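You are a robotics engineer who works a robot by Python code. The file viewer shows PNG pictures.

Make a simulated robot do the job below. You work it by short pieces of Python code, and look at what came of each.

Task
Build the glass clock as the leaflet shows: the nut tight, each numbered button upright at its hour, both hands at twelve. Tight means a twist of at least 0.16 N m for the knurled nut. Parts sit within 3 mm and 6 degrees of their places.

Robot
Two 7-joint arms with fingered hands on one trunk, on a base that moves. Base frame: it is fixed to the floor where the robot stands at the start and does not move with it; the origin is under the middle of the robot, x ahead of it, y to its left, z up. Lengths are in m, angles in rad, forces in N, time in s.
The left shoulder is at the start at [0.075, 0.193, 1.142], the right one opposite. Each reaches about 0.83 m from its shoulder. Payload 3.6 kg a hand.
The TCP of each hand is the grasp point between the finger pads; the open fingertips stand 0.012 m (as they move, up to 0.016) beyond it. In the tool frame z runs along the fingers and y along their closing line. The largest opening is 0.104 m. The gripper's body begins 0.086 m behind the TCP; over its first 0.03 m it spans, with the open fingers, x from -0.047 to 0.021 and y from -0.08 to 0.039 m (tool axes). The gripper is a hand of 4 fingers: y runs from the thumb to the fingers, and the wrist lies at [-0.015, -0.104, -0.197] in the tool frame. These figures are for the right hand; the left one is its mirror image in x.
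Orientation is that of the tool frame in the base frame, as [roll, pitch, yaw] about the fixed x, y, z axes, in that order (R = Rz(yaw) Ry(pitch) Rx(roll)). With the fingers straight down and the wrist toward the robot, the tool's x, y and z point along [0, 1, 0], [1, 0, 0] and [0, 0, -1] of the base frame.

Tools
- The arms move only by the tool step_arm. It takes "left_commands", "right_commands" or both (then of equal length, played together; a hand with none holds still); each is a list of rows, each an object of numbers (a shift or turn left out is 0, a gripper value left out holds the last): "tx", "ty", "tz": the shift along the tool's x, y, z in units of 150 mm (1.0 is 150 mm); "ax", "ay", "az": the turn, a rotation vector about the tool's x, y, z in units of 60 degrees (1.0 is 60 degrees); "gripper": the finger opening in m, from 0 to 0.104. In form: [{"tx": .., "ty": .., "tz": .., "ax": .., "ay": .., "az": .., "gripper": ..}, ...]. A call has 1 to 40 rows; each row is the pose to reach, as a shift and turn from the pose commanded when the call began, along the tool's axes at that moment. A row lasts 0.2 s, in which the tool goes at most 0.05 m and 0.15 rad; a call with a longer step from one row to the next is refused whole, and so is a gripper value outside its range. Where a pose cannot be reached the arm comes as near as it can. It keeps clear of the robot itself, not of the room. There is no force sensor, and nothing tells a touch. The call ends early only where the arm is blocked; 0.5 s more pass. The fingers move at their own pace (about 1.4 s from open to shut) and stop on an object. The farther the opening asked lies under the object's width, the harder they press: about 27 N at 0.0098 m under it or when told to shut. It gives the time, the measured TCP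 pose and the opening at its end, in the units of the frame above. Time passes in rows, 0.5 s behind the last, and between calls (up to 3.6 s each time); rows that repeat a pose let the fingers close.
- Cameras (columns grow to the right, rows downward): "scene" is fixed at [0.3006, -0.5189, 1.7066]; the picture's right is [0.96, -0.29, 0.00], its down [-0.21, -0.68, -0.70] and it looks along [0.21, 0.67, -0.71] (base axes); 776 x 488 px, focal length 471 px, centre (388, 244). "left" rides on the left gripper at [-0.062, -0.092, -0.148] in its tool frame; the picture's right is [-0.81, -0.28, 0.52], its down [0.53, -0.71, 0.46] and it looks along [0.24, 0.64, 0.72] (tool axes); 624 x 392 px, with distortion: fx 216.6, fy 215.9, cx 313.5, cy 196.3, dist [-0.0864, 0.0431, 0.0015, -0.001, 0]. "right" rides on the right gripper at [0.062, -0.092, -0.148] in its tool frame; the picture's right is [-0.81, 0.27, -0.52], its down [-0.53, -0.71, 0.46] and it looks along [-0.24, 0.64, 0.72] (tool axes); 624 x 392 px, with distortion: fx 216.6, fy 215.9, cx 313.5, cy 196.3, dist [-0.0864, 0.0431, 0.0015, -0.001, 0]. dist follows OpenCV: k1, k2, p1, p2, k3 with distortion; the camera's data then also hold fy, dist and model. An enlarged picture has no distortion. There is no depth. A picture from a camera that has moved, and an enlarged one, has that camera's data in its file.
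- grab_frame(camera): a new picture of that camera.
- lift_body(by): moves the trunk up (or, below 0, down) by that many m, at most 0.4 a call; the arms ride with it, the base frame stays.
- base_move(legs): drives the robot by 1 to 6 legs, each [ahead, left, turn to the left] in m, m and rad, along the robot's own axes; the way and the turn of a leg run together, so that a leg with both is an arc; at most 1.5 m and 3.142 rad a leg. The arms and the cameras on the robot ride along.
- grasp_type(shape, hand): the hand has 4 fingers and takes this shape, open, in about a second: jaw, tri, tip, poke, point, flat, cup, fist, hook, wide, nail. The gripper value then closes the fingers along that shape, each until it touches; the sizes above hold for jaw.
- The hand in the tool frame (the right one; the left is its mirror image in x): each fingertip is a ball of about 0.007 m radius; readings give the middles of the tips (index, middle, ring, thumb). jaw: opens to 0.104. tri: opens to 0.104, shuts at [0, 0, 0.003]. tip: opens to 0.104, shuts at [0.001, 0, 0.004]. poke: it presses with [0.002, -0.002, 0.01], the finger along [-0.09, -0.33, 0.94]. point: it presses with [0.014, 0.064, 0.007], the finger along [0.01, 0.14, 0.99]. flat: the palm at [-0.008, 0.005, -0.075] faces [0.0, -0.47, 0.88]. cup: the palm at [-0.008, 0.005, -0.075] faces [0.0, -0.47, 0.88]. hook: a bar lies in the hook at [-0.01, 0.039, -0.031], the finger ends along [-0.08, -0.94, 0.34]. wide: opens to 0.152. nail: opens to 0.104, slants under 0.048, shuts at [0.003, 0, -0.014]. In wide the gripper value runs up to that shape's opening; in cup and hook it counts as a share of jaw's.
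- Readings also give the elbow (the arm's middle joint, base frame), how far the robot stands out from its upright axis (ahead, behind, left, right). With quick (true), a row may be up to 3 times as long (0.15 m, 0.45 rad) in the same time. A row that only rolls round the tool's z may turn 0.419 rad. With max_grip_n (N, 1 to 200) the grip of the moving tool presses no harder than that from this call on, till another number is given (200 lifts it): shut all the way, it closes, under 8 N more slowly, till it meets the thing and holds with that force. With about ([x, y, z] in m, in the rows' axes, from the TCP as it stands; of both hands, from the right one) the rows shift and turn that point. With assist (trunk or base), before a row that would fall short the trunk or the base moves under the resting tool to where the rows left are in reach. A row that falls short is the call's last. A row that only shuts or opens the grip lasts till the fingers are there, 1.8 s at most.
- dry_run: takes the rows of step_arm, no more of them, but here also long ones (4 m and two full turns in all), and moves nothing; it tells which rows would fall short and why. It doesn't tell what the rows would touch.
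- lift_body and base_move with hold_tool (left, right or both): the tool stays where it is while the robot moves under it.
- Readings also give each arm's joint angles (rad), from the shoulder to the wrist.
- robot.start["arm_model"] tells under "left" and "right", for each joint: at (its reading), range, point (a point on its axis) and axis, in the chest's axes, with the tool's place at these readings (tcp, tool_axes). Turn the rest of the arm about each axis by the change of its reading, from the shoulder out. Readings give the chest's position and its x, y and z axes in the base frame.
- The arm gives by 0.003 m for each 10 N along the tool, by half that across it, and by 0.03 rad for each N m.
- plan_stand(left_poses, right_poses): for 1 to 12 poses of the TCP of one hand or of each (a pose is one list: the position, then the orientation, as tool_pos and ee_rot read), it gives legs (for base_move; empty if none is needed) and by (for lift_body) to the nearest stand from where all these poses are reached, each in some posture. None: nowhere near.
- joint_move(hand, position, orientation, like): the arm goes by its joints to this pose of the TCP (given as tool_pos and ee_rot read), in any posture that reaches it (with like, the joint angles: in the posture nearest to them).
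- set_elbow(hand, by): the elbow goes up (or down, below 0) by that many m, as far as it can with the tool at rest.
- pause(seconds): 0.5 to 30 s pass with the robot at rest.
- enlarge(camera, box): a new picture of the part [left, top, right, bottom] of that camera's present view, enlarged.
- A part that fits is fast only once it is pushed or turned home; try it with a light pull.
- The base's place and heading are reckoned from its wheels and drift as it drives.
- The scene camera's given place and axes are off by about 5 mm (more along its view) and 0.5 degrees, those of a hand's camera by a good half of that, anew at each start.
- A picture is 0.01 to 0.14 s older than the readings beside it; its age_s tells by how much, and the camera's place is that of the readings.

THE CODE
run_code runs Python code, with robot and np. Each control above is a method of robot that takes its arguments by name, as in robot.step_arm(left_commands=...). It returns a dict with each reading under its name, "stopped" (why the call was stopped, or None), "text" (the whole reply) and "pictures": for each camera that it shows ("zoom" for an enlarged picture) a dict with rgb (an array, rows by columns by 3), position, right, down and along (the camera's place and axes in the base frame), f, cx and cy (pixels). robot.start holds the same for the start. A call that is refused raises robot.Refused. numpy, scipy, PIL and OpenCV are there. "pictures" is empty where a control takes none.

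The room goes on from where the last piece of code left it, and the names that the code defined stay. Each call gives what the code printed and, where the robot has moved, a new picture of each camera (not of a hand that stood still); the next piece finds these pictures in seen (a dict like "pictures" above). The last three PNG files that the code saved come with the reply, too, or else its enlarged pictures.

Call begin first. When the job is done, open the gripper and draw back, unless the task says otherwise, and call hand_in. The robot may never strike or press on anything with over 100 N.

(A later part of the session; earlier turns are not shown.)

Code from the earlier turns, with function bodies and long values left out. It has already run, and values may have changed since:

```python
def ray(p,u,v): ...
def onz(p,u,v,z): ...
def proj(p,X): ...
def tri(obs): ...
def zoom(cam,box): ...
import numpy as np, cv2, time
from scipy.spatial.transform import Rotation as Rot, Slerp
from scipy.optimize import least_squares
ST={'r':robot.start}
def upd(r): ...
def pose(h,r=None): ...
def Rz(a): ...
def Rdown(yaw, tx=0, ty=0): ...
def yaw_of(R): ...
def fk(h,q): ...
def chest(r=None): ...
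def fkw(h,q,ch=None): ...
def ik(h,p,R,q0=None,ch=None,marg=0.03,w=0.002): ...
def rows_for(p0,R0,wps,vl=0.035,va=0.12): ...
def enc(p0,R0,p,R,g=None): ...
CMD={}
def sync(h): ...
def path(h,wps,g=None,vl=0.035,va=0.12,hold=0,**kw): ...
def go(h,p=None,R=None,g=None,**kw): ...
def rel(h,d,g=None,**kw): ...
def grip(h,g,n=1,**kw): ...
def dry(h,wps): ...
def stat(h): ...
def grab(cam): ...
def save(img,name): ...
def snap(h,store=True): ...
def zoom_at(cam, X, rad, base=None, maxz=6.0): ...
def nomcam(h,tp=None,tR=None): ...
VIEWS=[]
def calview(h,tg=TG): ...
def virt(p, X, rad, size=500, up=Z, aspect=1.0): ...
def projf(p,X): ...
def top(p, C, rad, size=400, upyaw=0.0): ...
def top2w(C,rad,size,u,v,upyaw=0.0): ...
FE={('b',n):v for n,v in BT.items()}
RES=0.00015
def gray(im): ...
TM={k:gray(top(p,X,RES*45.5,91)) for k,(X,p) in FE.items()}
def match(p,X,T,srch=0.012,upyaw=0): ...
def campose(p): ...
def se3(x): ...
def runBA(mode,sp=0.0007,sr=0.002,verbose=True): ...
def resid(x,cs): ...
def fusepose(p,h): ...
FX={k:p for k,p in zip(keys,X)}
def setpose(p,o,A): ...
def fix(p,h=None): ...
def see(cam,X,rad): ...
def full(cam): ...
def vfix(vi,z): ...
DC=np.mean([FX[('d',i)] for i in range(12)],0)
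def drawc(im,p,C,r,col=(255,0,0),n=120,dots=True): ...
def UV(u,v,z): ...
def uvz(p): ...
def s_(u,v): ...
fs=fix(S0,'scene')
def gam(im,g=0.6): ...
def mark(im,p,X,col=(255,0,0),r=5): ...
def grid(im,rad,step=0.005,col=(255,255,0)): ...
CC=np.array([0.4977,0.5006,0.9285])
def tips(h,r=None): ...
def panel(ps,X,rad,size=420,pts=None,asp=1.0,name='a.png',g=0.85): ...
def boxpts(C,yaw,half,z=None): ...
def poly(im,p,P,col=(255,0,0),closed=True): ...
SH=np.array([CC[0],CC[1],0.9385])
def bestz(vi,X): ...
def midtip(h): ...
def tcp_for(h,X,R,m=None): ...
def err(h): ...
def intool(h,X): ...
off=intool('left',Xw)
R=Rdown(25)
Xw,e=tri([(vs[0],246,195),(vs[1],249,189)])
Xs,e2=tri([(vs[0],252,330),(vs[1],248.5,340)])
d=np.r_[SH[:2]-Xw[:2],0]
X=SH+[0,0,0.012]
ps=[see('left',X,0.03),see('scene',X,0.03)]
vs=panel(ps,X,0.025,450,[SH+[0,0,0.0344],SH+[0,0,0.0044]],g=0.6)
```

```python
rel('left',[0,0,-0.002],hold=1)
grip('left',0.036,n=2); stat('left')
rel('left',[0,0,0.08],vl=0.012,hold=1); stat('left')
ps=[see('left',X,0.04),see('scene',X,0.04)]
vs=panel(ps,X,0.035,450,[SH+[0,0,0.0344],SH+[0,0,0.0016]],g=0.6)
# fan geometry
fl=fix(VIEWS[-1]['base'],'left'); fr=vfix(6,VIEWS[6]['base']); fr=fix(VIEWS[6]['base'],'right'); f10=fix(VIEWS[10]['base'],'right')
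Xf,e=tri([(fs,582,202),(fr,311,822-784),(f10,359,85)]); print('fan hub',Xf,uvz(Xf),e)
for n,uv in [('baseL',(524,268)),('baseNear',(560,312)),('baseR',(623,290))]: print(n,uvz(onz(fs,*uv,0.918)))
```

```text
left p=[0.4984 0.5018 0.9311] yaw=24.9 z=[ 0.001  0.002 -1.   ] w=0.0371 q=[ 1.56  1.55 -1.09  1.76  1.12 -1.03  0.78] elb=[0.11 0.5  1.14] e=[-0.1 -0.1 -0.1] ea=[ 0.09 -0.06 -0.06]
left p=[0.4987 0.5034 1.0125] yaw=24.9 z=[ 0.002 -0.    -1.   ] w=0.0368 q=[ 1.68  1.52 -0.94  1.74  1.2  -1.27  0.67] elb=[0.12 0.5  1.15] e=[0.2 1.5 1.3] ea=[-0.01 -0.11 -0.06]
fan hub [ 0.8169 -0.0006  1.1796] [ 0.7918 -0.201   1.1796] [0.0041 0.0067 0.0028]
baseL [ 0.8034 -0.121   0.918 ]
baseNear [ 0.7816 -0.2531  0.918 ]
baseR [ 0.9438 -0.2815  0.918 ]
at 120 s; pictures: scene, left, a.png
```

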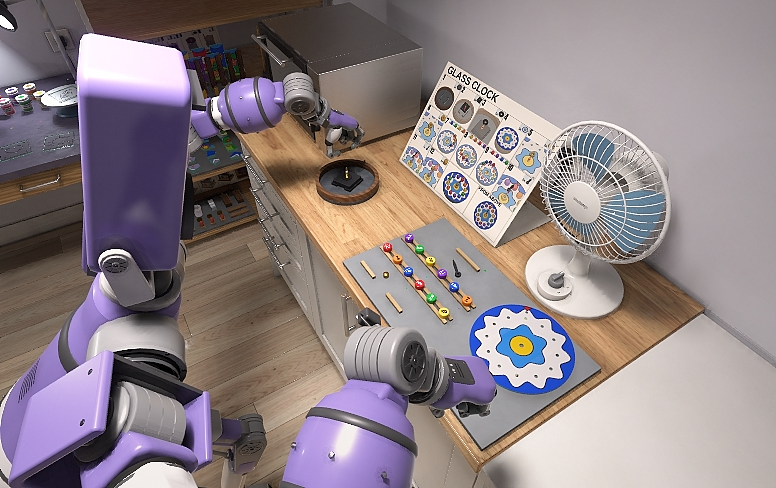

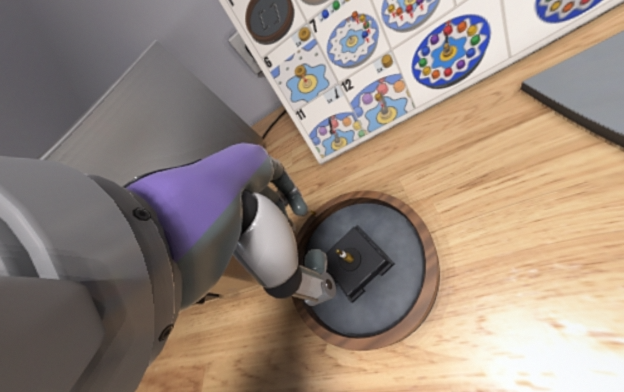

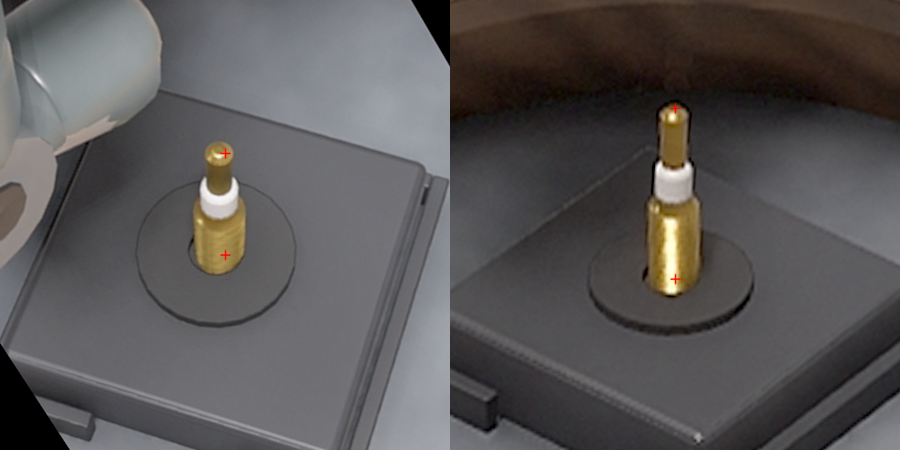

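```python
DY=54.5; RDIAL=0.098
def pairposes(C,yaw,g=0.08,tilt=12,gap=0.0,zb=0.0):
    # C: point on dial axis at the height wanted for the fingertip centres
    y=g/2+0.007; rad=np.sqrt((RDIAL+0.007+gap)**2-y*y); o=Rz(yaw)[:,1]; out={}
    for h,s in (('left',1),('right',-1)):
        R=Rdown(yaw,0,-s*tilt); out[h]=(np.array(C)+s*rad*o-R@[0,0,0.0033],R)
    return out
def as6(pr): return list(map(float,np.r_[pr[0],Rot.from_matrix(pr[1]).as_euler('xyz')]))
pk=pairposes([DC[0],DC[1],0.943],60.6); pl=pairposes([CC[0],CC[1],0.94],46.2)
for P in (pk,pl):
    r=robot.plan_stand(left_poses=[as6(P['left'])],right_poses=[as6(P['right'])]); print(r['text'][:300])
r=robot.plan_stand(left_poses=[as6(pk['left']),as6(pl['left'])],right_poses=[as6(pk['right']),as6(pl['right'])]); print(r['text'][:300])
c0,C0=np.array([0.059,0,1.145]),chest()[1]
print(chest(),ST['r']['stands out'],ST['r']['robot x, y, heading'])
QL=np.array([1.8,0.8,-1.1,1.8,0.9,-1.4,1.0]); QR=np.array([2.3,0.7,-1.6,1.8,-1.9,1.3,-2.2])
def ikb(h,pr,b,q0=None):
    Rb=Rz(b[2]); ch=(np.array([b[0],b[1],0])+Rb@c0,Rb@C0)
    q,e=ik(h,pr[0],pr[1],(QL if h=='left' else QR) if q0 is None else q0,ch,marg=0.08)
    return q,e,fkw(h,q,ch)[2]
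for hd in (14,25,35):
  for nm,P,cands in (('pick',pk,[(0,0),(0.03,-0.15),(0.05,-0.25),(0.05,-0.35),(0.05,-0.45)]),('place',pl,[(0,0),(0.03,0.1),(0.0,0.2),(0.0,0.3)])):
    for u,v in cands:
        b=np.r_[UV(u,v,0)[:2],hd]; a=ikb('left',P['left'],b); c=ikb('right',P['right'],b)
        print(hd,nm,u,v,round(a[1],3),round(c[1],3),a[0].round(1),c[0].round(1))
```

```text
legs: [[0.225, 0.0, 0.0]]
by: 0.0
legs: [[0.075, 0.15, 0.0], [0.0, 0.0, 0.262]]
by: 0.0
legs: [[0.225, 0.0, 0.0], [0.0, 0.0, 0.262]]
by: 0.0
(array([ 0.0571, -0.001 ,  1.1578]), array([[ 0.8682,  0.    ,  0.4962],
       [ 0.    ,  1.    ,  0.    ],
       [-0.4962,  0.    ,  0.8682]])) [0.563, 0.264, 0.583, 0.543] [0.0002, -0.0027, -0.001]
14 pick 0 0 0.03 0.133 [ 2.1 -0.3 -1.6  1.1  0.9 -1.7  2.2] [ 2.5  0.9 -2.3  1.4 -1.6  0.4 -2.9]
14 pick 0.03 -0.15 0.0 0.083 [ 2.   0.1 -1.5  1.6  0.9 -1.9  2.3] [ 2.2  0.8 -1.8  1.5 -1.6  0.7 -2.9]
14 pick 0.05 -0.25 0.0 0.052 [ 2.1  0.4 -1.5  2.   0.9 -1.9  2.3] [ 2.1  0.7 -1.6  1.4 -1.6  0.9 -2.9]
14 pick 0.05 -0.35 0.0 0.034 [ 1.9  0.7 -1.4  2.1  0.8 -1.9  2.1] [ 2.1  0.4 -1.6  1.3 -1.6  0.9 -2.9]
14 pick 0.05 -0.45 0.0 0.025 [ 1.7  1.  -1.   2.2  0.8 -1.8  1.8] [ 2.1  0.2 -1.5  1.  -1.6  0.9 -2.9]
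14 place 0 0 0.0 0.038 [ 1.7  1.4 -1.1  1.7  1.1 -1.1  1. ] [ 2.1 -0.3 -1.6  0.6 -1.7  0.8 -2.6]
14 place 0.03 0.1 0.0 0.0 [ 1.7  1.4 -1.1  2.1  1.  -1.3  1.4] [ 2.1 -0.1 -1.5  0.9 -1.8  0.9 -2.6]
14 place 0.0 0.2 0.0 0.0 [ 1.7  1.  -1.1  2.   0.8 -1.5  1.5] [ 2.   0.2 -1.5  1.  -1.7  1.  -2.8]
14 place 0.0 0.3 0.0 0.0 [ 1.7  0.7 -1.1  2.   0.7 -1.8  1.7] [ 2.   0.4 -1.4  1.2 -1.6  1.  -2.9]
25 pick 0 0 0.078 0.13 [ 2.1 -0.3 -1.6  1.2  0.9 -1.5  2.2] [ 2.7  1.2 -2.5  1.5 -1.6  0.5 -2.9]
25 pick 0.03 -0.15 0.0 0.078 [ 1.9 -0.2 -1.4  1.4  0.7 -1.9  2.1] [ 2.3  1.1 -1.9  1.6 -1.6  0.8 -2.9]
25 pick 0.05 -0.25 0.0 0.044 [ 2.   0.1 -1.4  1.8  0.8 -1.9  2.2] [ 2.1  1.  -1.6  1.6 -1.6  0.9 -2.9]
25 pick 0.05 -0.35 0.0 0.023 [ 1.8  0.4 -1.3  2.   0.7 -1.9  2. ] [ 2.1  0.7 -1.5  1.4 -1.6  0.9 -2.9]
25 pick 0.05 -0.45 0.0 0.01 [ 1.7  0.7 -1.1  2.   0.7 -1.8  1.7] [ 2.   0.4 -1.5  1.2 -1.6  0.9 -2.9]
25 place 0 0 0.0 0.001 [ 1.7  1.  -1.   1.6  1.  -1.2  1. ] [ 2.1 -0.3 -1.4  0.4 -1.7  0.9 -2.8]
25 place 0.03 0.1 0.0 0.0 [ 1.7  1.  -1.1  1.9  0.9 -1.4  1.3] [ 2.1  0.3 -1.5  1.2 -1.8  1.  -2.4]
25 place 0.0 0.2 0.0 0.0 [ 1.7  0.7 -1.1  1.9  0.8 -1.6  1.4] [ 2.1  0.5 -1.5  1.3 -1.7  0.9 -2.6]
25 place 0.0 0.3 0.0 0.0 [ 1.8  0.5 -1.2  1.9  0.7 -1.7  1.6] [ 2.   0.8 -1.5  1.4 -1.6  0.9 -2.8]
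35 pick 0 0 0.121 0.134 [ 2.  -0.3 -1.6  1.4  0.8 -1.3  2.2] [ 2.9  1.5 -2.5  1.6 -1.7  0.8 -2.9]
35 pick 0.03 -0.15 0.018 0.077 [ 2.1 -0.3 -1.6  1.4  0.9 -1.7  2.1] [ 2.6  1.3 -2.2  1.7 -1.6  0.8 -2.9]
35 pick 0.05 -0.25 0.0 0.042 [ 1.9 -0.1 -1.4  1.6  0.7 -1.9  2. ] [ 2.1  1.2 -1.6  1.7 -1.6  0.9 -2.9]
35 pick 0.05 -0.35 0.0 0.016 [ 1.8  0.2 -1.2  1.8  0.6 -1.9  1.8] [ 2.   1.  -1.4  1.6 -1.6  1.  -2.9]
35 pick 0.05 -0.45 0.0 0.0 [ 1.8  0.4 -1.2  1.9  0.7 -1.8  1.7] [ 2.   0.7 -1.4  1.4 -1.6  1.  -2.9]
35 place 0 0 0.0 0.0 [ 1.8  0.7 -1.1  1.4  1.  -1.2  0.9] [ 2.1  0.2 -1.5  0.9 -1.8  0.9 -2.5]
35 place 0.03 0.1 0.0 0.0 [ 1.7  0.7 -1.1  1.8  0.8 -1.4  1.2] [ 2.1  0.6 -1.6  1.5 -1.9  1.  -2.3]
35 place 0.0 0.2 0.0 0.0 [ 1.8  0.5 -1.2  1.7  0.7 -1.5  1.4] [ 2.1  0.8 -1.6  1.5 -1.8  0.9 -2.5]
35 place 0.0 0.3 0.0 0.0 [ 1.8  0.2 -1.2  1.7  0.7 -1.6  1.5] [ 2.1  1.1 -1.6  1.6 -1.7  0.9 -2.7]
at 120 s; pictures: scene
```

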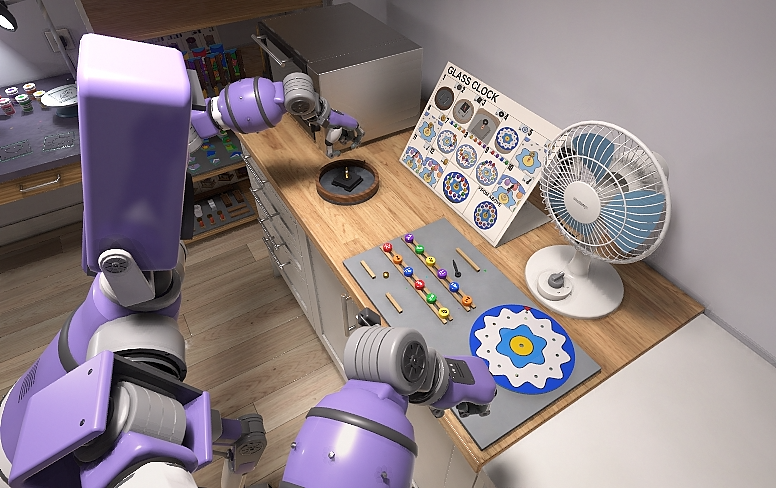

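```python
QR=np.array([2.1,0.8,-1.5,1.8,1.3,-1.2,0.6])
for hd in (14,25):
  for nm,P,cands in (('pick',pk,[(0.06,0),(0.1,0),(0.05,-0.1),(0.05,-0.2),(0.05,-0.3),(0.05,-0.4)]),('place',pl,[(0.06,0),(0.1,0),(0.03,0.1),(0.03,0.2),(0.03,0.3)])):
    for u,v in cands:
        b=np.r_[UV(u,v,0)[:2],hd]; a=ikb('left',P['left'],b); c=ikb('right',P['right'],b)
        print(hd,nm,u,v,round(a[1],3),round(c[1],3),a[0].round(1),c[0].round(1),uvz(a[2][3]).round(2),uvz(c[2][3]).round(2))
# feet
f9=fix(VIEWS[9]['base'],'right')
for uv in [(160,341),(208,346)]: print(uvz(onz(f9,*uv,0.03)))
r=robot.enlarge(camera='scene',box=[130,280,450,488])
```

```text
14 pick 0.06 0 0.022 0.001 [ 2.1 -0.3 -1.6  1.2  1.  -1.8  2.4] [ 2.   0.6 -1.1  0.3  1.8 -1.5 -1. ] [0.42 0.07 1.14] [ 0.41 -0.35  1.13]
14 pick 0.1 0 0.021 0.0 [ 2.1 -0.3 -1.6  1.4  1.  -1.9  2.5] [ 1.9  0.9 -1.1  0.9  1.9 -1.4 -0.8] [0.46 0.07 1.14] [ 0.39 -0.42  1.1 ]
14 pick 0.05 -0.1 0.0 0.0 [ 2.1 -0.1 -1.6  1.5  1.  -1.9  2.4] [ 1.9  0.7 -1.1  0.8  1.8 -1.3 -0.7] [0.43 0.03 1.13] [ 0.39 -0.46  1.1 ]
14 pick 0.05 -0.2 0.0 0.0 [ 2.1  0.2 -1.6  1.8  1.  -1.9  2.4] [ 1.9  0.6 -1.2  1.   1.7 -1.2 -0.4] [0.44 0.03 1.13] [ 0.4  -0.54  1.1 ]
14 pick 0.05 -0.3 0.0 0.0 [ 2.   0.5 -1.5  2.1  0.9 -1.9  2.2] [ 1.9  0.4 -1.3  1.   1.7 -1.1 -0.2] [0.41 0.03 1.11] [ 0.42 -0.6   1.1 ]
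14 pick 0.05 -0.4 0.0 0.0 [ 1.7  0.8 -1.1  2.2  0.8 -1.9  1.9] [ 2.   0.2 -1.3  0.9  1.6 -1.1 -0.1] [0.35 0.   1.06] [ 0.44 -0.62  1.11]
14 place 0.06 0 0.0 0.01 [ 1.7  1.6 -1.2  1.9  1.1 -1.   1.1] [ 2.1 -0.3 -1.6  0.7  1.4 -0.9  0.6] [0.16 0.51 1.14] [ 0.42 -0.07  1.13]
14 place 0.1 0 0.0 0.0 [ 1.8  1.7 -1.3  2.1  1.1 -1.   1.1] [ 2.  -0.3 -1.5  0.9  1.2 -1.   0.8] [0.16 0.5  1.15] [ 0.47 -0.08  1.12]
14 place 0.03 0.1 0.0 0.0 [ 1.7  1.4 -1.1  2.1  1.  -1.3  1.4] [ 2.  -0.1 -1.5  0.9  1.3 -1.   0.5] [0.19 0.59 1.11] [ 0.41 -0.04  1.12]
14 place 0.03 0.2 0.0 0.0 [ 1.6  1.1 -1.1  2.2  0.8 -1.6  1.6] [ 2.   0.3 -1.4  1.3  1.3 -1.   0.5] [0.26 0.66 1.08] [ 0.41 -0.04  1.11]
14 place 0.03 0.3 0.0 0.0 [ 1.7  0.8 -1.1  2.2  0.7 -1.8  1.7] [ 2.   0.5 -1.4  1.4  1.4 -1.   0.4] [0.33 0.69 1.05] [ 0.39 -0.02  1.11]
25 pick 0.06 0 0.069 0.0 [ 2.1 -0.3 -1.6  1.4  0.9 -1.6  2.3] [ 1.9  1.  -1.1  0.7  1.9 -1.5 -0.9] [0.4  0.13 1.13] [ 0.39 -0.39  1.11]
25 pick 0.1 0 0.067 0.0 [ 2.1 -0.3 -1.6  1.5  1.  -1.7  2.4] [ 1.9  1.2 -1.2  1.1  2.  -1.3 -0.8] [0.44 0.13 1.14] [ 0.39 -0.43  1.12]
25 pick 0.05 -0.1 0.004 0.0 [ 2.1 -0.3 -1.6  1.3  0.9 -1.8  2.2] [ 1.9  1.  -1.2  1.1  1.9 -1.3 -0.6] [0.39 0.03 1.13] [ 0.39 -0.49  1.1 ]
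25 pick 0.05 -0.2 0.0 0.0 [ 2.  -0.  -1.5  1.7  0.8 -1.9  2.2] [ 1.9  0.9 -1.2  1.2  1.8 -1.2 -0.3] [0.4  0.03 1.11] [ 0.41 -0.57  1.1 ]
25 pick 0.05 -0.3 0.0 0.0 [ 1.9  0.3 -1.4  1.9  0.8 -1.9  2.1] [ 1.9  0.8 -1.3  1.3  1.7 -1.1 -0.1] [0.38 0.02 1.09] [ 0.44 -0.62  1.1 ]
25 pick 0.05 -0.4 0.0 0.0 [ 1.7  0.5 -1.1  2.   0.7 -1.9  1.8] [ 2.   0.5 -1.3  1.2  1.6 -1.   0.1] [ 0.33 -0.01  1.05] [ 0.46 -0.66  1.11]
25 place 0.06 0 0.0 0.0 [ 1.7  1.3 -1.1  1.8  1.  -1.2  1. ] [ 2.  -0.  -1.5  1.   1.2 -1.   0.8] [0.16 0.51 1.1 ] [ 0.47 -0.08  1.12]
25 place 0.1 0 0.0 0.0 [ 1.7  1.4 -1.1  2.   1.1 -1.1  1.1] [ 2.   0.  -1.5  1.2  1.1 -1.1  1. ] [0.16 0.52 1.11] [ 0.51 -0.1   1.12]
25 place 0.03 0.1 0.0 0.0 [ 1.7  1.  -1.1  1.9  0.9 -1.4  1.3] [ 2.   0.3 -1.5  1.2  1.2 -1.   0.7] [0.2  0.58 1.07] [ 0.45 -0.07  1.12]
25 place 0.03 0.2 0.0 0.0 [ 1.7  0.8 -1.1  2.   0.8 -1.6  1.5] [ 2.   0.6 -1.5  1.5  1.3 -1.   0.7] [0.25 0.64 1.06] [ 0.44 -0.06  1.12]
25 place 0.03 0.3 0.0 0.0 [ 1.7  0.5 -1.2  2.   0.7 -1.8  1.6] [ 2.   0.8 -1.4  1.6  1.4 -1.   0.5] [0.31 0.68 1.05] [ 0.41 -0.04  1.12]
[0.1105 0.0918 0.03  ]
[ 0.0717 -0.1017  0.03  ]
at 120 s; pictures: 262_zoom.png
```

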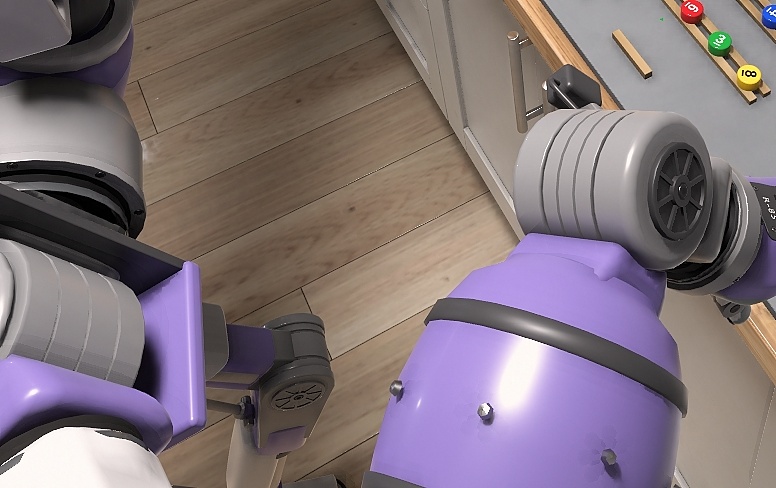

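```python
go('right',[0.44,-0.30,1.14],Rdown(0)); stat('right')
q,e=ik('right',*CMD['right'],np.array([2.0,1.0,-0.9,2.0,1.3,-1.7,0.6])); print(q,e)
p6=as6(CMD['right'])
r=upd(robot.joint_move(hand='right',position=p6[:3],orientation=p6[3:],like=list(map(float,q)))); print(r['text'][:200]); stat('right')
```

```text
right p=[ 0.4411 -0.2997  1.141 ] yaw=0.1 z=[-0.001  0.002 -1.   ] w=0.0262 q=[ 2.69  1.36 -1.54  2.12 -1.58  1.57 -2.38] elb=[ 0.15 -0.49  1.2 ] e=[1.1 0.3 1. ] ea=[0.11 0.03 0.13]
[ 2.0327  1.2886 -0.7894  2.1215  1.4657 -1.748   0.7503] 9.974870075400514e-06
t: 127.2
left_tool_pos: [0.4982, 0.5011, 1.0127]
left_ee_rot: [3.14, -0.001, 2.006]
left_grip_width: 0.0368
left_shape: nail
left_fingertips: [[-0.0025, 0.0251, -0.0139], [0.009, -0.0042, -0.0473], [0
right p=[ 0.4409 -0.2996  1.1402] yaw=0.2 z=[-0.002  0.002 -1.   ] w=0.0262 q=[ 2.08  1.28 -0.81  2.1   1.48 -1.76  0.74] elb=[ 0.19 -0.48  1.16] e=[0.9 0.4 0.2] ea=[0.11 0.09 0.24]
at 127 s; pictures: scene, right
```

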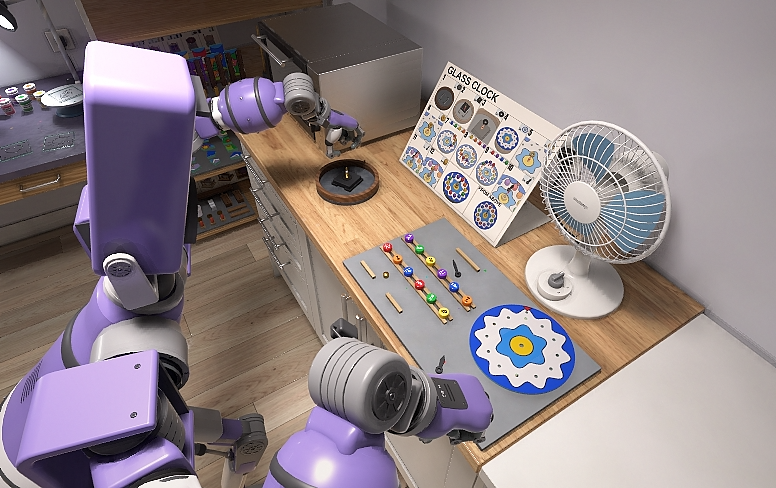

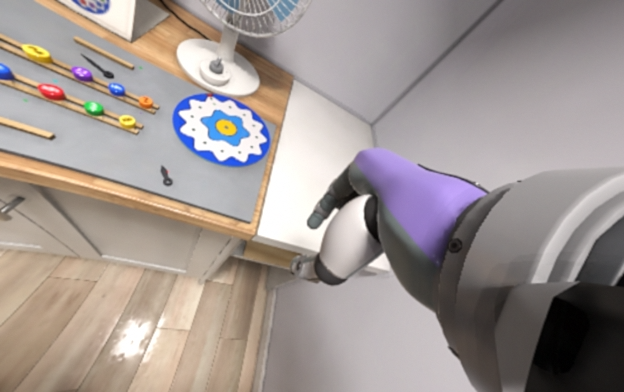

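```python
lib2=r'''
TW=[np.eye(3),np.zeros(3)]
def tf_pic(p,T):
    R,t=T
    p['position']=R@np.array(p['position'])+t
    for k in ('right','down','along'): p[k]=R@np.array(p[k])
def tf_read(r,T):
    R,t=T
    for h in ('left','right'):
        r[h+'_tool_pos']=R@np.array(r[h+'_tool_pos'])+t; r[h+'_elbow']=R@np.array(r[h+'_elbow'])+t
        r[h+'_ee_rot']=Rot.from_matrix(R@Rot.from_euler('xyz',r[h+'_ee_rot']).as_matrix()).as_euler('xyz')
    r['chest position']=R@np.array(r['chest position'])+t; r['chest axes']=np.array(r['chest axes'])@R.T
def upd(r):
    if not r.get('_tf'):
        r['_tf']=True
        if 'left_tool_pos' in r: tf_read(r,TW)
        for k,p in r.get('pictures',{}).items():
            if k in ('left','right'): tf_pic(p,TW)
    if 'left_tool_pos' in r: ST['r']=r
    if r.get('stopped'): print('STOPPED:',r['stopped'])
    return r
def zoom(cam,box):
    p=robot.enlarge(camera=cam,box=[int(round(b)) for b in box])['pictures']['zoom']
    if cam!='scene': tf_pic(p,TW)
    return p
def apply_T(R,t):
    TW[0],TW[1]=R@TW[0],R@TW[1]+t; tf_read(ST['r'],(R,t))
    for h in CMD: CMD[h]=(R@CMD[h][0]+t,R@CMD[h][1])
def as6(pr):
    R,t=TW; return list(map(float,np.r_[R.T@(pr[0]-t),Rot.from_matrix(R.T@pr[1]).as_euler('xyz')]))
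def basepose():
    x,y,a=ST['r']['robot x, y, heading']; R,t=TW
    return R@[x,y,0]+t, R@Rz(np.degrees(a))
def bmove(legs,**kw):
    b0,B0=basepose(); r=upd(robot.base_move(legs=legs,**kw)); b1,B1=basepose(); D=B1@B0.T
    for h in CMD:
        CMD[h]=(D@(CMD[h][0]-b0)+b1,D@CMD[h][1])
    return r
'''
open('/workdir/lib2.py','w').write(lib2); exec(lib2)
go('left',[0.42,0.25,1.08],Rdown(0)); upd(robot.grasp_type(shape='tip',hand='left')); grip('left',0.08,max_grip_n=200); grip('right',0.08,max_grip_n=200)
t0=ST['r']['t']
r=bmove([[0.1267,-0.171,0.0],[0,0,0.248]]); print(r['t']-t0,r['robot x, y, heading'],r['stands out']); stat('left'); stat('right')
```

```text
3.1999999999999886 [0.1273, -0.1709, 0.243] [0.497, 0.266, 0.558, 0.559]
left p=[0.4757 0.1711 1.0808] yaw=13.6 z=[ 0.002  0.    -1.   ] w=0.0803 q=[ 2.18  1.33 -1.09  2.35  1.43 -1.61  0.98] elb=[0.18 0.35 1.16] e=[ 2.1 -4.6  0.8] ea=[ 0.02 -0.09 -0.39]
right p=[ 0.6265 -0.3581  1.1403] yaw=14.1 z=[ 0.     0.002 -1.   ] w=0.0794 q=[ 2.06  1.28 -0.79  2.1   1.48 -1.77  0.74] elb=[ 0.42 -0.6   1.16] e=[ 0.6 -5.   0.3] ea=[ 0.12 -0.01  0.13]
at 136 s; pictures: scene, right, left
```

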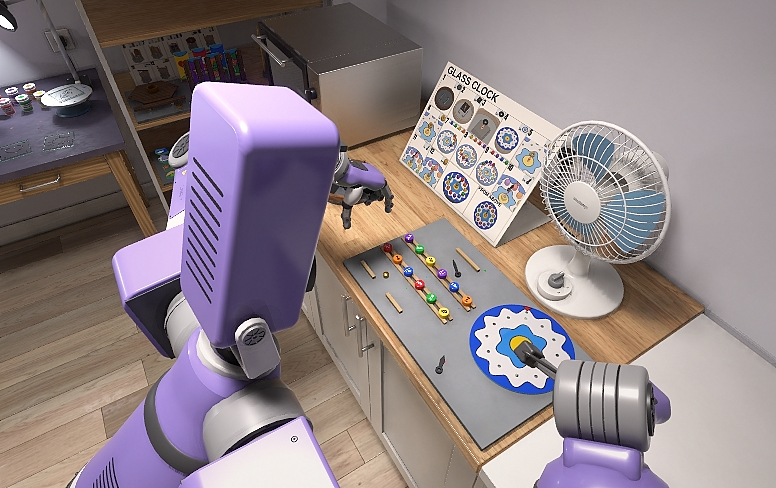

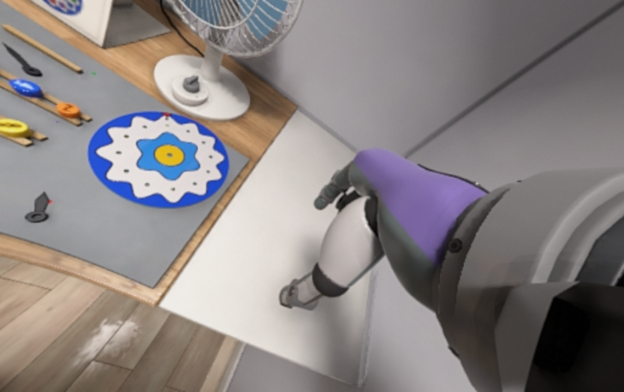

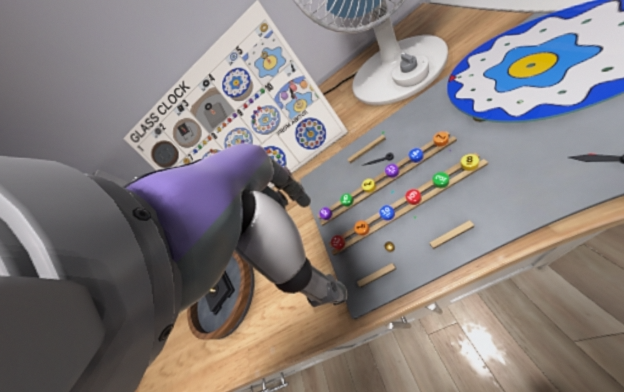

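```python
for k in FE:
    vi=21 if k[0]=='b' else 4
    TM[k]=gray(top(vfix(vi,FE[k][1]),FX[k],RES*45.5,91))
def resync(hs,n=6):
    # small wiggles: average the noisy readings to learn the commanded pose
    E={h:[] for h in hs}; base={h:CMD[h] for h in hs}
    for i in range(n):
        s=(1 if i%2==0 else -1)*(i<n-1); cmds={}
        for h in hs:
            p,R=base[h][0]+[0,0,0.0012*s],base[h][1]@Rot.from_rotvec([0,0,0.012*s]).as_matrix()
            cmds[h+'_commands']=[enc(*CMD[h],p,R)]*2; CMD[h]=(p,R)
        upd(robot.step_arm(**cmds))
        for h in hs: E[h].append(np.r_[err(h)])
    for h in hs:
        e=np.mean(E[h],0); print(h,'resync',e.round(2),'sd',np.std(E[h],0).round(2))
        CMD[h]=(CMD[h][0]+e[:3]/1000,Rot.from_rotvec(np.radians(e[3:])).as_matrix()@CMD[h][1])
def feats(p,ks,srch=0.01,thr=0.8,P=None,T=None):
    out=[]; P=P or FX; T=T or TM
    for k in ks:
        m=match(p,P[k],T[k],srch)
        if m and m[1]>thr: out.append((k,m[0],m[1]))
    return out
def fitT(pairs):
    A=np.array([a for a,b in pairs]); B=np.array([b for a,b in pairs]); c=A.mean(0)
    f=lambda x:((A-c)@Rz(x[2]).T+c+[x[0],x[1],0]-B)[:,:2].ravel()
    s=least_squares(f,[0,0,0],loss='soft_l1',f_scale=0.0005); x=s.x
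    R=Rz(x[2]); return R,c+[x[0],x[1],0]-R@c,x,np.median(np.abs(s.fun))
resync(['left','right'])
BK=[k for k in FX if k[0]=='b']; DK=[k for k in FX if k[0]=='d']
pairs=[]
for h,X,ks in (('left',(0.58,0.1,0.94),BK),('left',DC,DK),('right',DC,DK)):
    p=see(h,X,0.12); f=feats(p,ks); print(h,len(f),np.median([FX[k]-y for k,y,s in f],0)*1000); pairs+=[(y,FX[k]) for k,y,s in f]
R,t,x,e=fitT(pairs); print(x,e); apply_T(R,t); save(np.zeros((4,4,3),np.uint8),'a.png')
```

```text
left resync [ 2.13 -4.1   0.43  0.02 -0.15 -0.21] sd [0.43 0.67 0.69 0.06 0.09 0.16]
right resync [ 1.39 -4.54  0.2   0.1   0.    0.16] sd [0.24 0.68 0.72 0.04 0.04 0.21]
left 12 [-4.4584  3.9972  0.    ]
left 15 [-4.1607  3.9957  0.    ]
right 18 [-4.1016  4.456   0.    ]
[-0.0042  0.0042  0.1071] 0.00011376751684184783
at 139 s; pictures: scene
```

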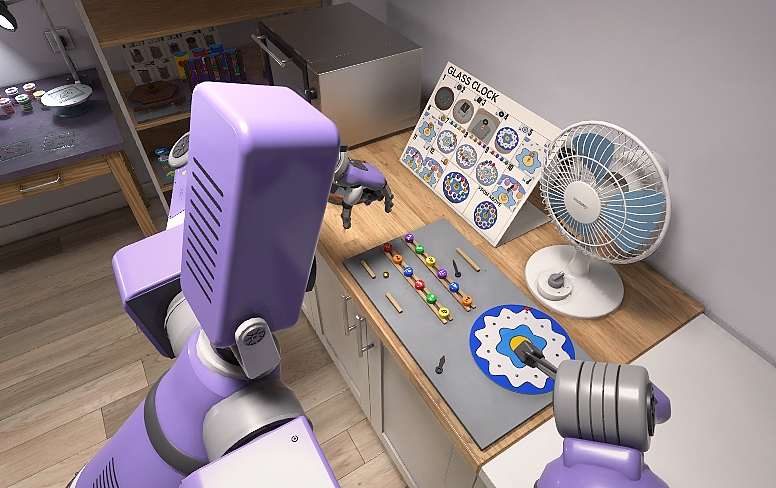

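```python
def rows2(wps,vl,va):
    cur={h:CMD[h] for h in ('left','right')}; out=[]
    for W in wps:
        n=1; rv={}
        for h in cur:
            rv[h]=Rot.from_matrix(cur[h][1].T@W[h][1]).as_rotvec()
            n=max(n,int(np.ceil(max(np.linalg.norm(W[h][0]-cur[h][0])/vl,np.linalg.norm(rv[h])/va)-1e-9)))
        for k in range(1,n+1):
            s=k/n; out.append({h:(cur[h][0]+s*(W[h][0]-cur[h][0]),cur[h][1]@Rot.from_rotvec(rv[h]*s).as_matrix()) for h in cur})
        cur={h:(np.array(W[h][0]),W[h][1]) for h in cur}
    return out
def path2(wps,vl=0.03,va=0.1,hold=0,g=None,test=False,**kw):
    rows=rows2(wps,vl,va); rows+=[rows[-1]]*hold
    if test: return robot.dry_run(**{h+'_commands':[enc(*CMD[h],*w[h]) for w in rows[:40]] for h in ('left','right')})['text']
    while rows:
        part,rows=rows[:40],rows[40:]
        r=upd(robot.step_arm(**{h+'_commands':[enc(*CMD[h],*w[h],g) for w in part] for h in ('left','right')},**kw))
        for h in ('left','right'): CMD[h]=part[-1][h]
        if r.get('stopped') or max(np.linalg.norm(err(h)[0]) for h in CMD)>10:
            print('OFF',[err(h) for h in CMD],r['text'][:300]); r['off']=True; return r
    return r
PY=60.6
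W1=pairposes([DC[0]-0.02,DC[1]+0.0,1.03],35,gap=0.02); W2=pairposes([DC[0],DC[1],0.985],PY,gap=0.008); W3=pairposes([DC[0],DC[1],0.943],PY,gap=0.0)
print(path2([W1,W2,W3],test=True))
for h in W3: 
    q,e=ik(h,*W3[h]); print(h,q.round(2),e,uvz(fkw(h,q)[2][5]).round(3),uvz(fkw(h,q)[2][3]).round(3))
```

```text
every row is in reach
left fingertips at the last pose, as now bent (base frame): [[0.633, -0.037, 0.942], [0.591, -0.071, 0.99], [0.575, -0.065, 0.995], [0.586, -0.118, 0.943]]
right fingertips at the last pose, as now bent (base frame): [[0.796, -0.128, 0.942], [0.788, -0.182, 0.99], [0.801, -0.193, 0.995], [0.75, -0.212, 0.943]]
left [ 2.07  0.21 -1.56  1.91  0.99 -1.98  2.46] 6.546690344418432e-05 [ 0.457 -0.256  1.136] [0.466 0.034 1.134]
right [ 1.73  0.62 -0.9   1.21  1.53 -1.33 -0.31] 6.826054270431383e-05 [ 0.674 -0.463  1.136] [ 0.408 -0.551  1.064]
at 139 s; pictures: scene
```

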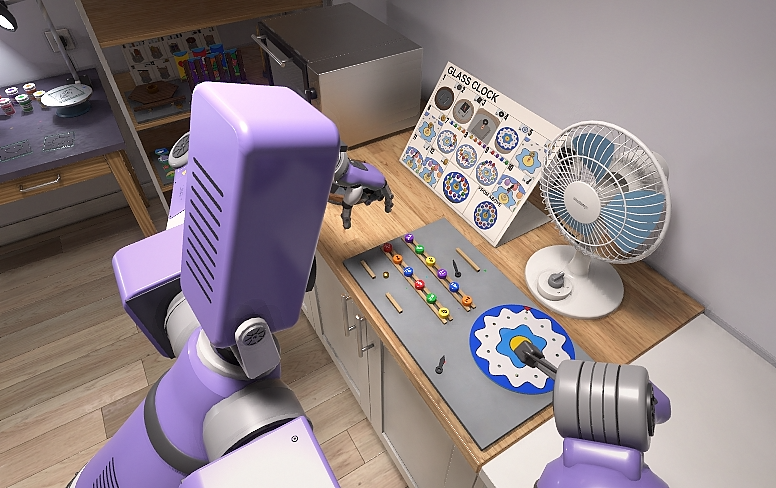

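```python
path2([W1,W2],hold=2); stat('left'); stat('right')
for h in ('left','right'):
    t=tips(h)[[0,3]]; print(h,ST['r'][h+'_fingertips'],np.linalg.norm((t-DC)[:,:2],axis=1),t[:,2])
```

```text
left p=[ 0.5988 -0.0668  0.9876] yaw=60.6 z=[ 0.181 -0.103 -0.978] w=0.0803 q=[ 2.37  0.22 -1.72  1.94  1.26 -1.81  2.55] elb=[0.43 0.15 1.22] e=[ 0.9  1.  -0.6] ea=[-0.04 -0.01 -0.04]
right p=[ 0.7779 -0.1685  0.9888] yaw=60.5 z=[-0.184  0.107 -0.977] w=0.0794 q=[ 1.85  0.62 -0.94  1.15  1.59 -1.37 -0.31] elb=[ 0.54 -0.43  1.09] e=[-0.2  0.9  0.6] ea=[ 0.25  0.16 -0.12]
left [[0.0001, 0.0468, 0.003], [0.009, -0.0042, -0.0473], [0.0256, -0.0065, -0.0556], [-0.0001, -0.0476, 0.003]] [0.1133 0.1124] [0.9846 0.9847]
right [[0.0001, 0.0474, 0.0049], [-0.0083, -0.0042, -0.0467], [-0.025, -0.0069, -0.0553], [-0.0015, -0.0484, 0.0027]] [0.1126 0.1141] [0.9842 0.9857]
at 143 s; pictures: scene, right, left
```

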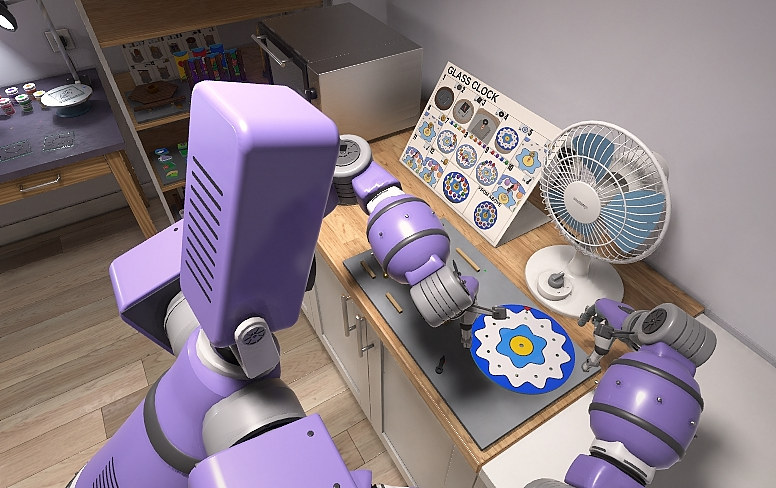

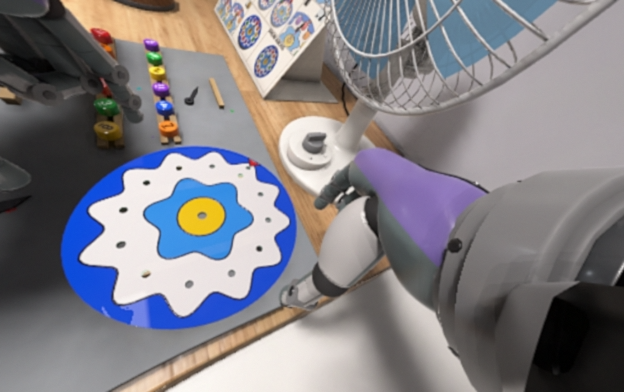

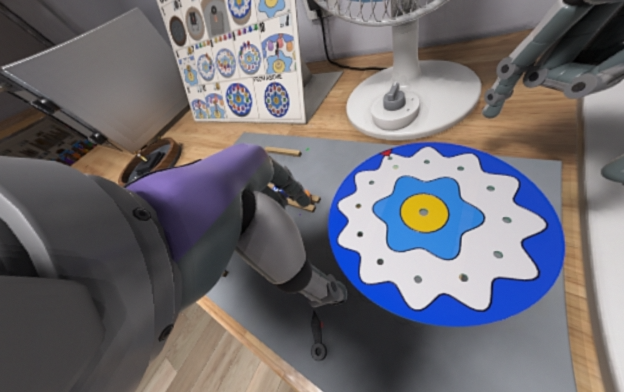

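```python
ZB=0.941
path2([pairposes([DC[0],DC[1],0.96],PY,gap=0.006),pairposes([DC[0],DC[1],ZB],PY,gap=0.004)],vl=0.008,hold=2)
def rimstat(C=None):
    C=DC if C is None else C
    for h in ('left','right'):
        t=tips(h)[[0,3]]; print(' ',h,np.array(ST['r'][h+'_fingertips'])[[0,3]].ravel()*1000,'r',(np.linalg.norm((t-C)[:,:2],axis=1)*1000).round(1),'z',t[:,2].round(4),'e',*[a.round(1) for a in err(h)])
rimstat()
def contacts(name='a.png',size=300,rad=0.025):
    ims=[]
    for cam,h in (('right','left'),('left','right')):
        for i in (0,3):
            X=tips(h)[i]; p=see(cam,X,rad*1.2)
            ims.append(gam(virt(p,X,rad,size)['rgb'],0.7) if p else np.zeros((size,size,3),np.uint8))
    im2=[]
    for cam,h in (('left','left'),('right','right')):
        for i in (0,3):
            X=tips(h)[i]; p=see(cam,X,rad*1.2); im2.append(gam(virt(p,X,rad,size)['rgb'],0.7))
    save(np.vstack([np.hstack(ims),np.hstack(im2)]),name)
contacts()
```

```text
left [  0.1  46.8   3.   -0.1 -47.6   3. ] r [109. 110.] z [0.941  0.9411] e [-0.8 -0.6 -0.2] [-0. -0. -0.]
  right [  0.1  47.4   4.9  -1.5 -48.4   2.7] r [108.4 111.1] z [0.9397 0.9413] e [-0.5 -0.5  0.2] [ 0.2  0.  -0.1]
at 145 s; pictures: scene, right, left, a.png
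```

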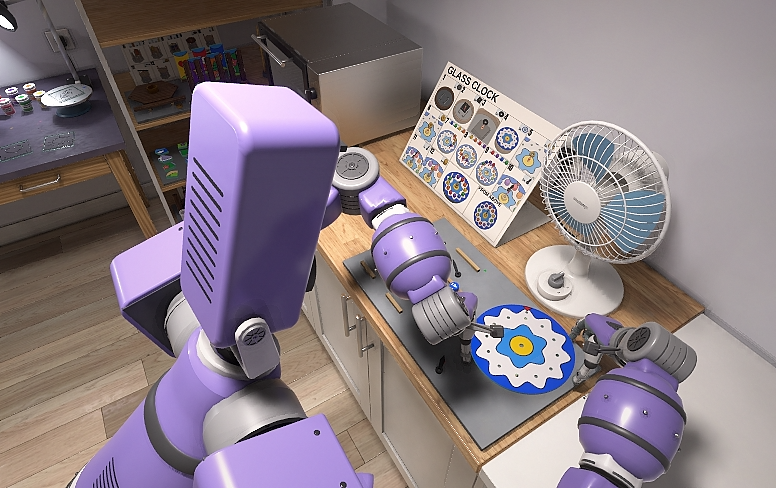

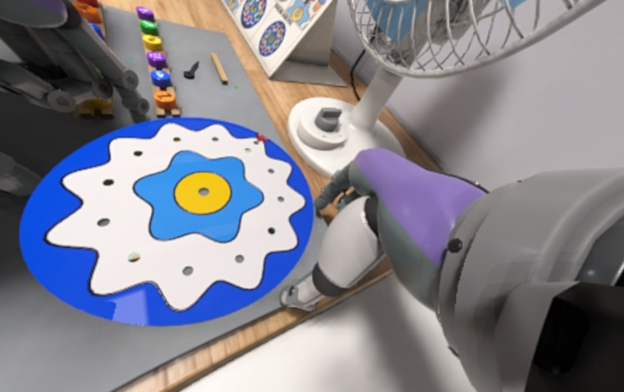

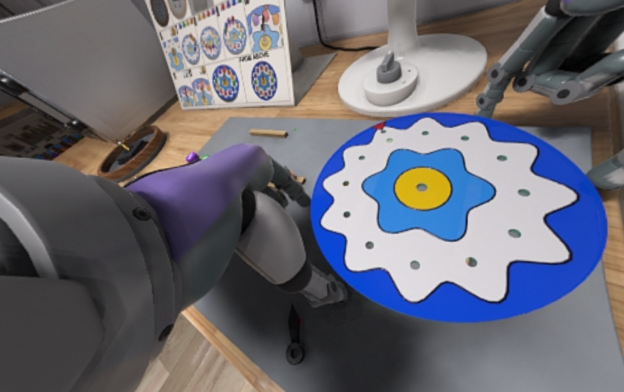

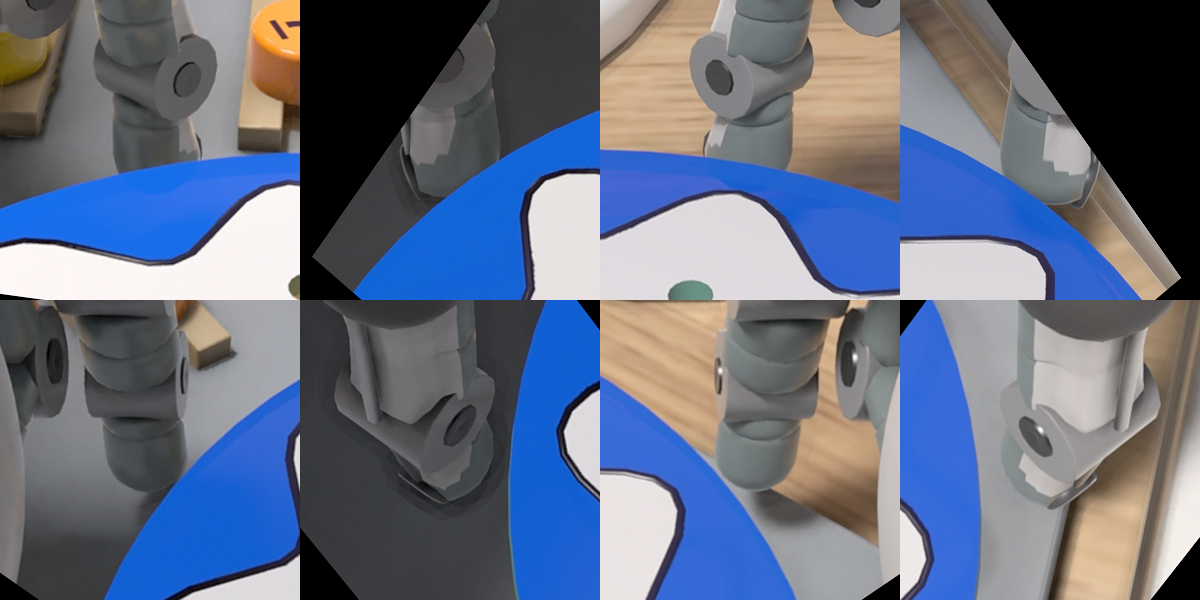

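```python
for gap in (0.002,0.0,-0.0015,-0.003,-0.0045):
    path2([pairposes([DC[0],DC[1],ZB],PY,gap=gap)],vl=0.001,hold=1); print(gap); rimstat()
contacts()
```

```text
0.002
  left [  0.1  46.8   3.   -0.1 -47.6   3. ] r [107.9 107.8] z [0.9417 0.9418] e [-0.5  0.7  0.5] [-0. -0. -0.]
  right [  0.1  47.4   4.9  -1.5 -48.4   2.7] r [106.2 108.9] z [0.9399 0.9415] e [-0.6 -0.3  0.4] [ 0.2  0.  -0.1]
0.0
  left [  0.1  46.8   3.   -0.1 -47.6   3. ] r [106.5 106. ] z [0.9402 0.9401] e [-0.7  1.3 -1.1] [ 0.1 -0.  -0.1]
  right [  0.1  47.4   4.9  -1.5 -48.4   2.7] r [103. 107.] z [0.9394 0.941 ] e [-1.9 -1.2 -0.1] [ 0.2  0.  -0.1]
-0.0015
  left [  0.1  46.8   3.   -0.1 -47.6   3. ] r [103.7 103.7] z [0.9414 0.9413] e [0.1 0.2 0.1] [ 0.1 -0.  -0.1]
  right [  0.1  47.4   4.9  -1.5 -48.4   2.7] r [104. 106.] z [0.9399 0.9415] e [ 0.7 -0.1  0.4] [ 0.2  0.  -0.1]
-0.003
  left [ -0.5  47.7   4.    1.5 -49.4   2.8] r [101.7 104.4] z [0.9401 0.9407] e [ 0.2  0.1 -0.4] [ 0.1 -0.  -0.1]
  right [ -0.5  46.3   4.1  -0.3 -47.3   3. ] r [102.3 103.3] z [0.9405 0.9414] e [ 0.2 -0.9  0.3] [ 0.2  0.  -0.1]
-0.0045
  left [  0.8  47.5   3.7   2.1 -48.9   1.5] r [104. 107.] z [0.94   0.9417] e [-3.3  1.1 -0.5] [ 0.2  0.1 -0.2]
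  right [ -0.5  46.3   4.1  -3.3 -45.6   3.2] r [100.2 102.1] z [0.9398 0.9397] e [-0.4  0.3 -0.5] [ 0.2 -0.1 -0.3]
at 149 s; pictures: scene, right, left, a.png
```

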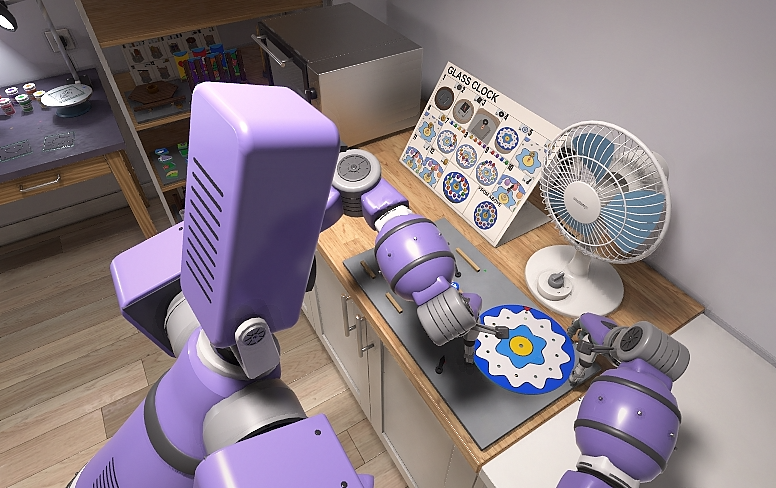

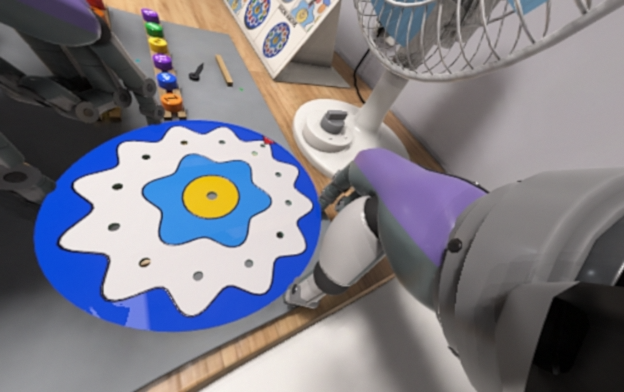

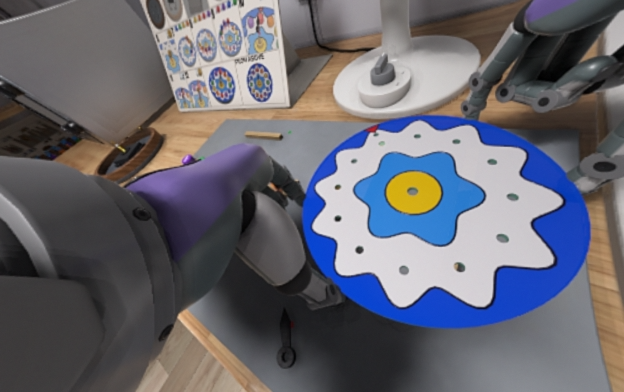

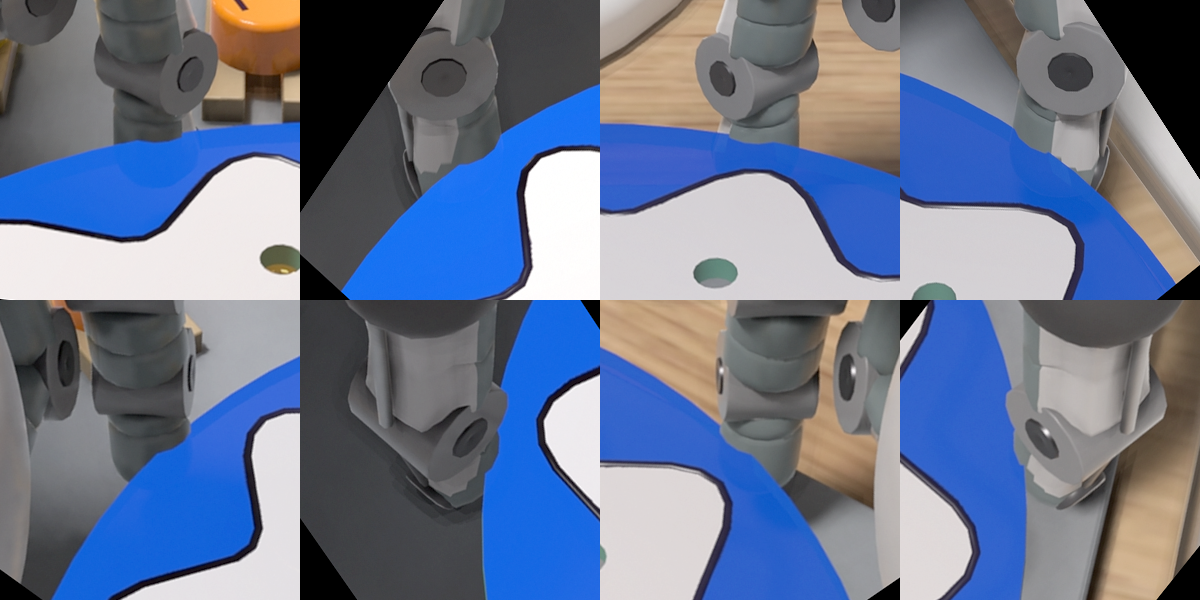

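```python
DM={k:Rz(-DY)@(FX[k]-DC)*[1,1,0] for k in DK}   # dial model: x to twelve
def dial_pnp(p,C,Rd,srch=0.006,it=2):
    C=np.array(C,float)
    for _ in range(it):
        yaw=np.degrees(np.arctan2(Rd[1,0],Rd[0,0])); ob=[]
        for k in DK:
            m=match(p,C+Rd@DM[k],TM[k],srch,yaw-DY)
            if m and m[1]>0.85:
                d=m[0]-p['position']; ob.append((DM[k],d/np.linalg.norm(d)))
        if len(ob)<5: return None
        M=np.array([a for a,b in ob]); D=np.array([b for a,b in ob])
        def f(x):
            Q=C+x[:3]+M@(Rot.from_rotvec(x[3:]).as_matrix()@Rd).T-p['position']; n=np.linalg.norm(Q,axis=1,keepdims=True)
            return (Q/n-D).ravel()*0.2
        s=least_squares(f,np.zeros(6),loss='soft_l1',f_scale=0.00015,x_scale=0.001)
        C=C+s.x[:3]; Rd=Rot.from_rotvec(s.x[3:]).as_matrix()@Rd; srch=0.002
    return C,Rd,len(ob),np.median(np.abs(s.fun))*1000
def dialstat(C,Rd,cams=('left','right'),rad=0.1):
    out={}
    for h in cams:
        p=see(h,C,rad); r=dial_pnp(p,C,Rd)
        if r is None: print(h,'no dial'); continue
        e=Rot.from_matrix(r[1]).as_euler('xyz',degrees=True); out[h]=(r[0],r[1],p)
        print(h,'dial',r[0].round(4),'tilt/yaw',e.round(2),'n',r[2],round(r[3],3))
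    return out
o=dialstat(DC,Rz(DY))
GAP=-0.0045
path2([pairposes([DC[0],DC[1],ZB+0.004],PY,gap=GAP)],vl=0.001,hold=1); rimstat()
o=dialstat(DC+[0,0,0.003],Rz(DY))
upd(robot.pause(seconds=10)); rimstat()
o=dialstat(DC+[0,0,0.003],Rz(DY)); save(np.zeros((4,4,3),np.uint8),'a.png')
```

```text
left dial [ 0.6853 -0.1192  0.9469] tilt/yaw [ 0.13 -0.07 54.42] n 16 0.035
right dial [ 0.6855 -0.1193  0.9472] tilt/yaw [ 0.04 -0.3  54.22] n 17 0.055
  left [  2.   43.7   5.    3.8 -45.9   2.5] r [101.9 104.5] z [0.941  0.9429] e [-1.   1.1 -2. ] [ 0.2  0.1 -0. ]
  right [ -1.6  43.6   4.1  -2.9 -44.7   2.3] r [100.7 102.9] z [0.9424 0.9434] e [ 0.2 -1.  -1.7] [ 0.2 -0.1 -0.3]
left dial [ 0.6862 -0.1192  0.9482] tilt/yaw [-0.25 -0.03 54.3 ] n 17 0.028
right dial [ 0.6863 -0.1196  0.9489] tilt/yaw [-0.29 -0.27 54.15] n 17 0.048
  left [  1.3  43.    4.6   4.1 -44.8   3.5] r [101.1 104.1] z [0.9414 0.9417] e [-1.   1.1 -2.1] [ 0.2  0.1 -0. ]
  right [ -2.7  46.5   4.1  -3.  -47.5   3.7] r [102.9 103.9] z [0.9421 0.942 ] e [ 0.2 -0.9 -1.7] [ 0.2 -0.1 -0.3]
left dial [ 0.6865 -0.1198  0.9481] tilt/yaw [-0.53 -0.29 54.23] n 17 0.042
right dial [ 0.6866 -0.1203  0.9488] tilt/yaw [-0.56 -0.55 54.09] n 17 0.041
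at 161 s; pictures: scene, right, left
```

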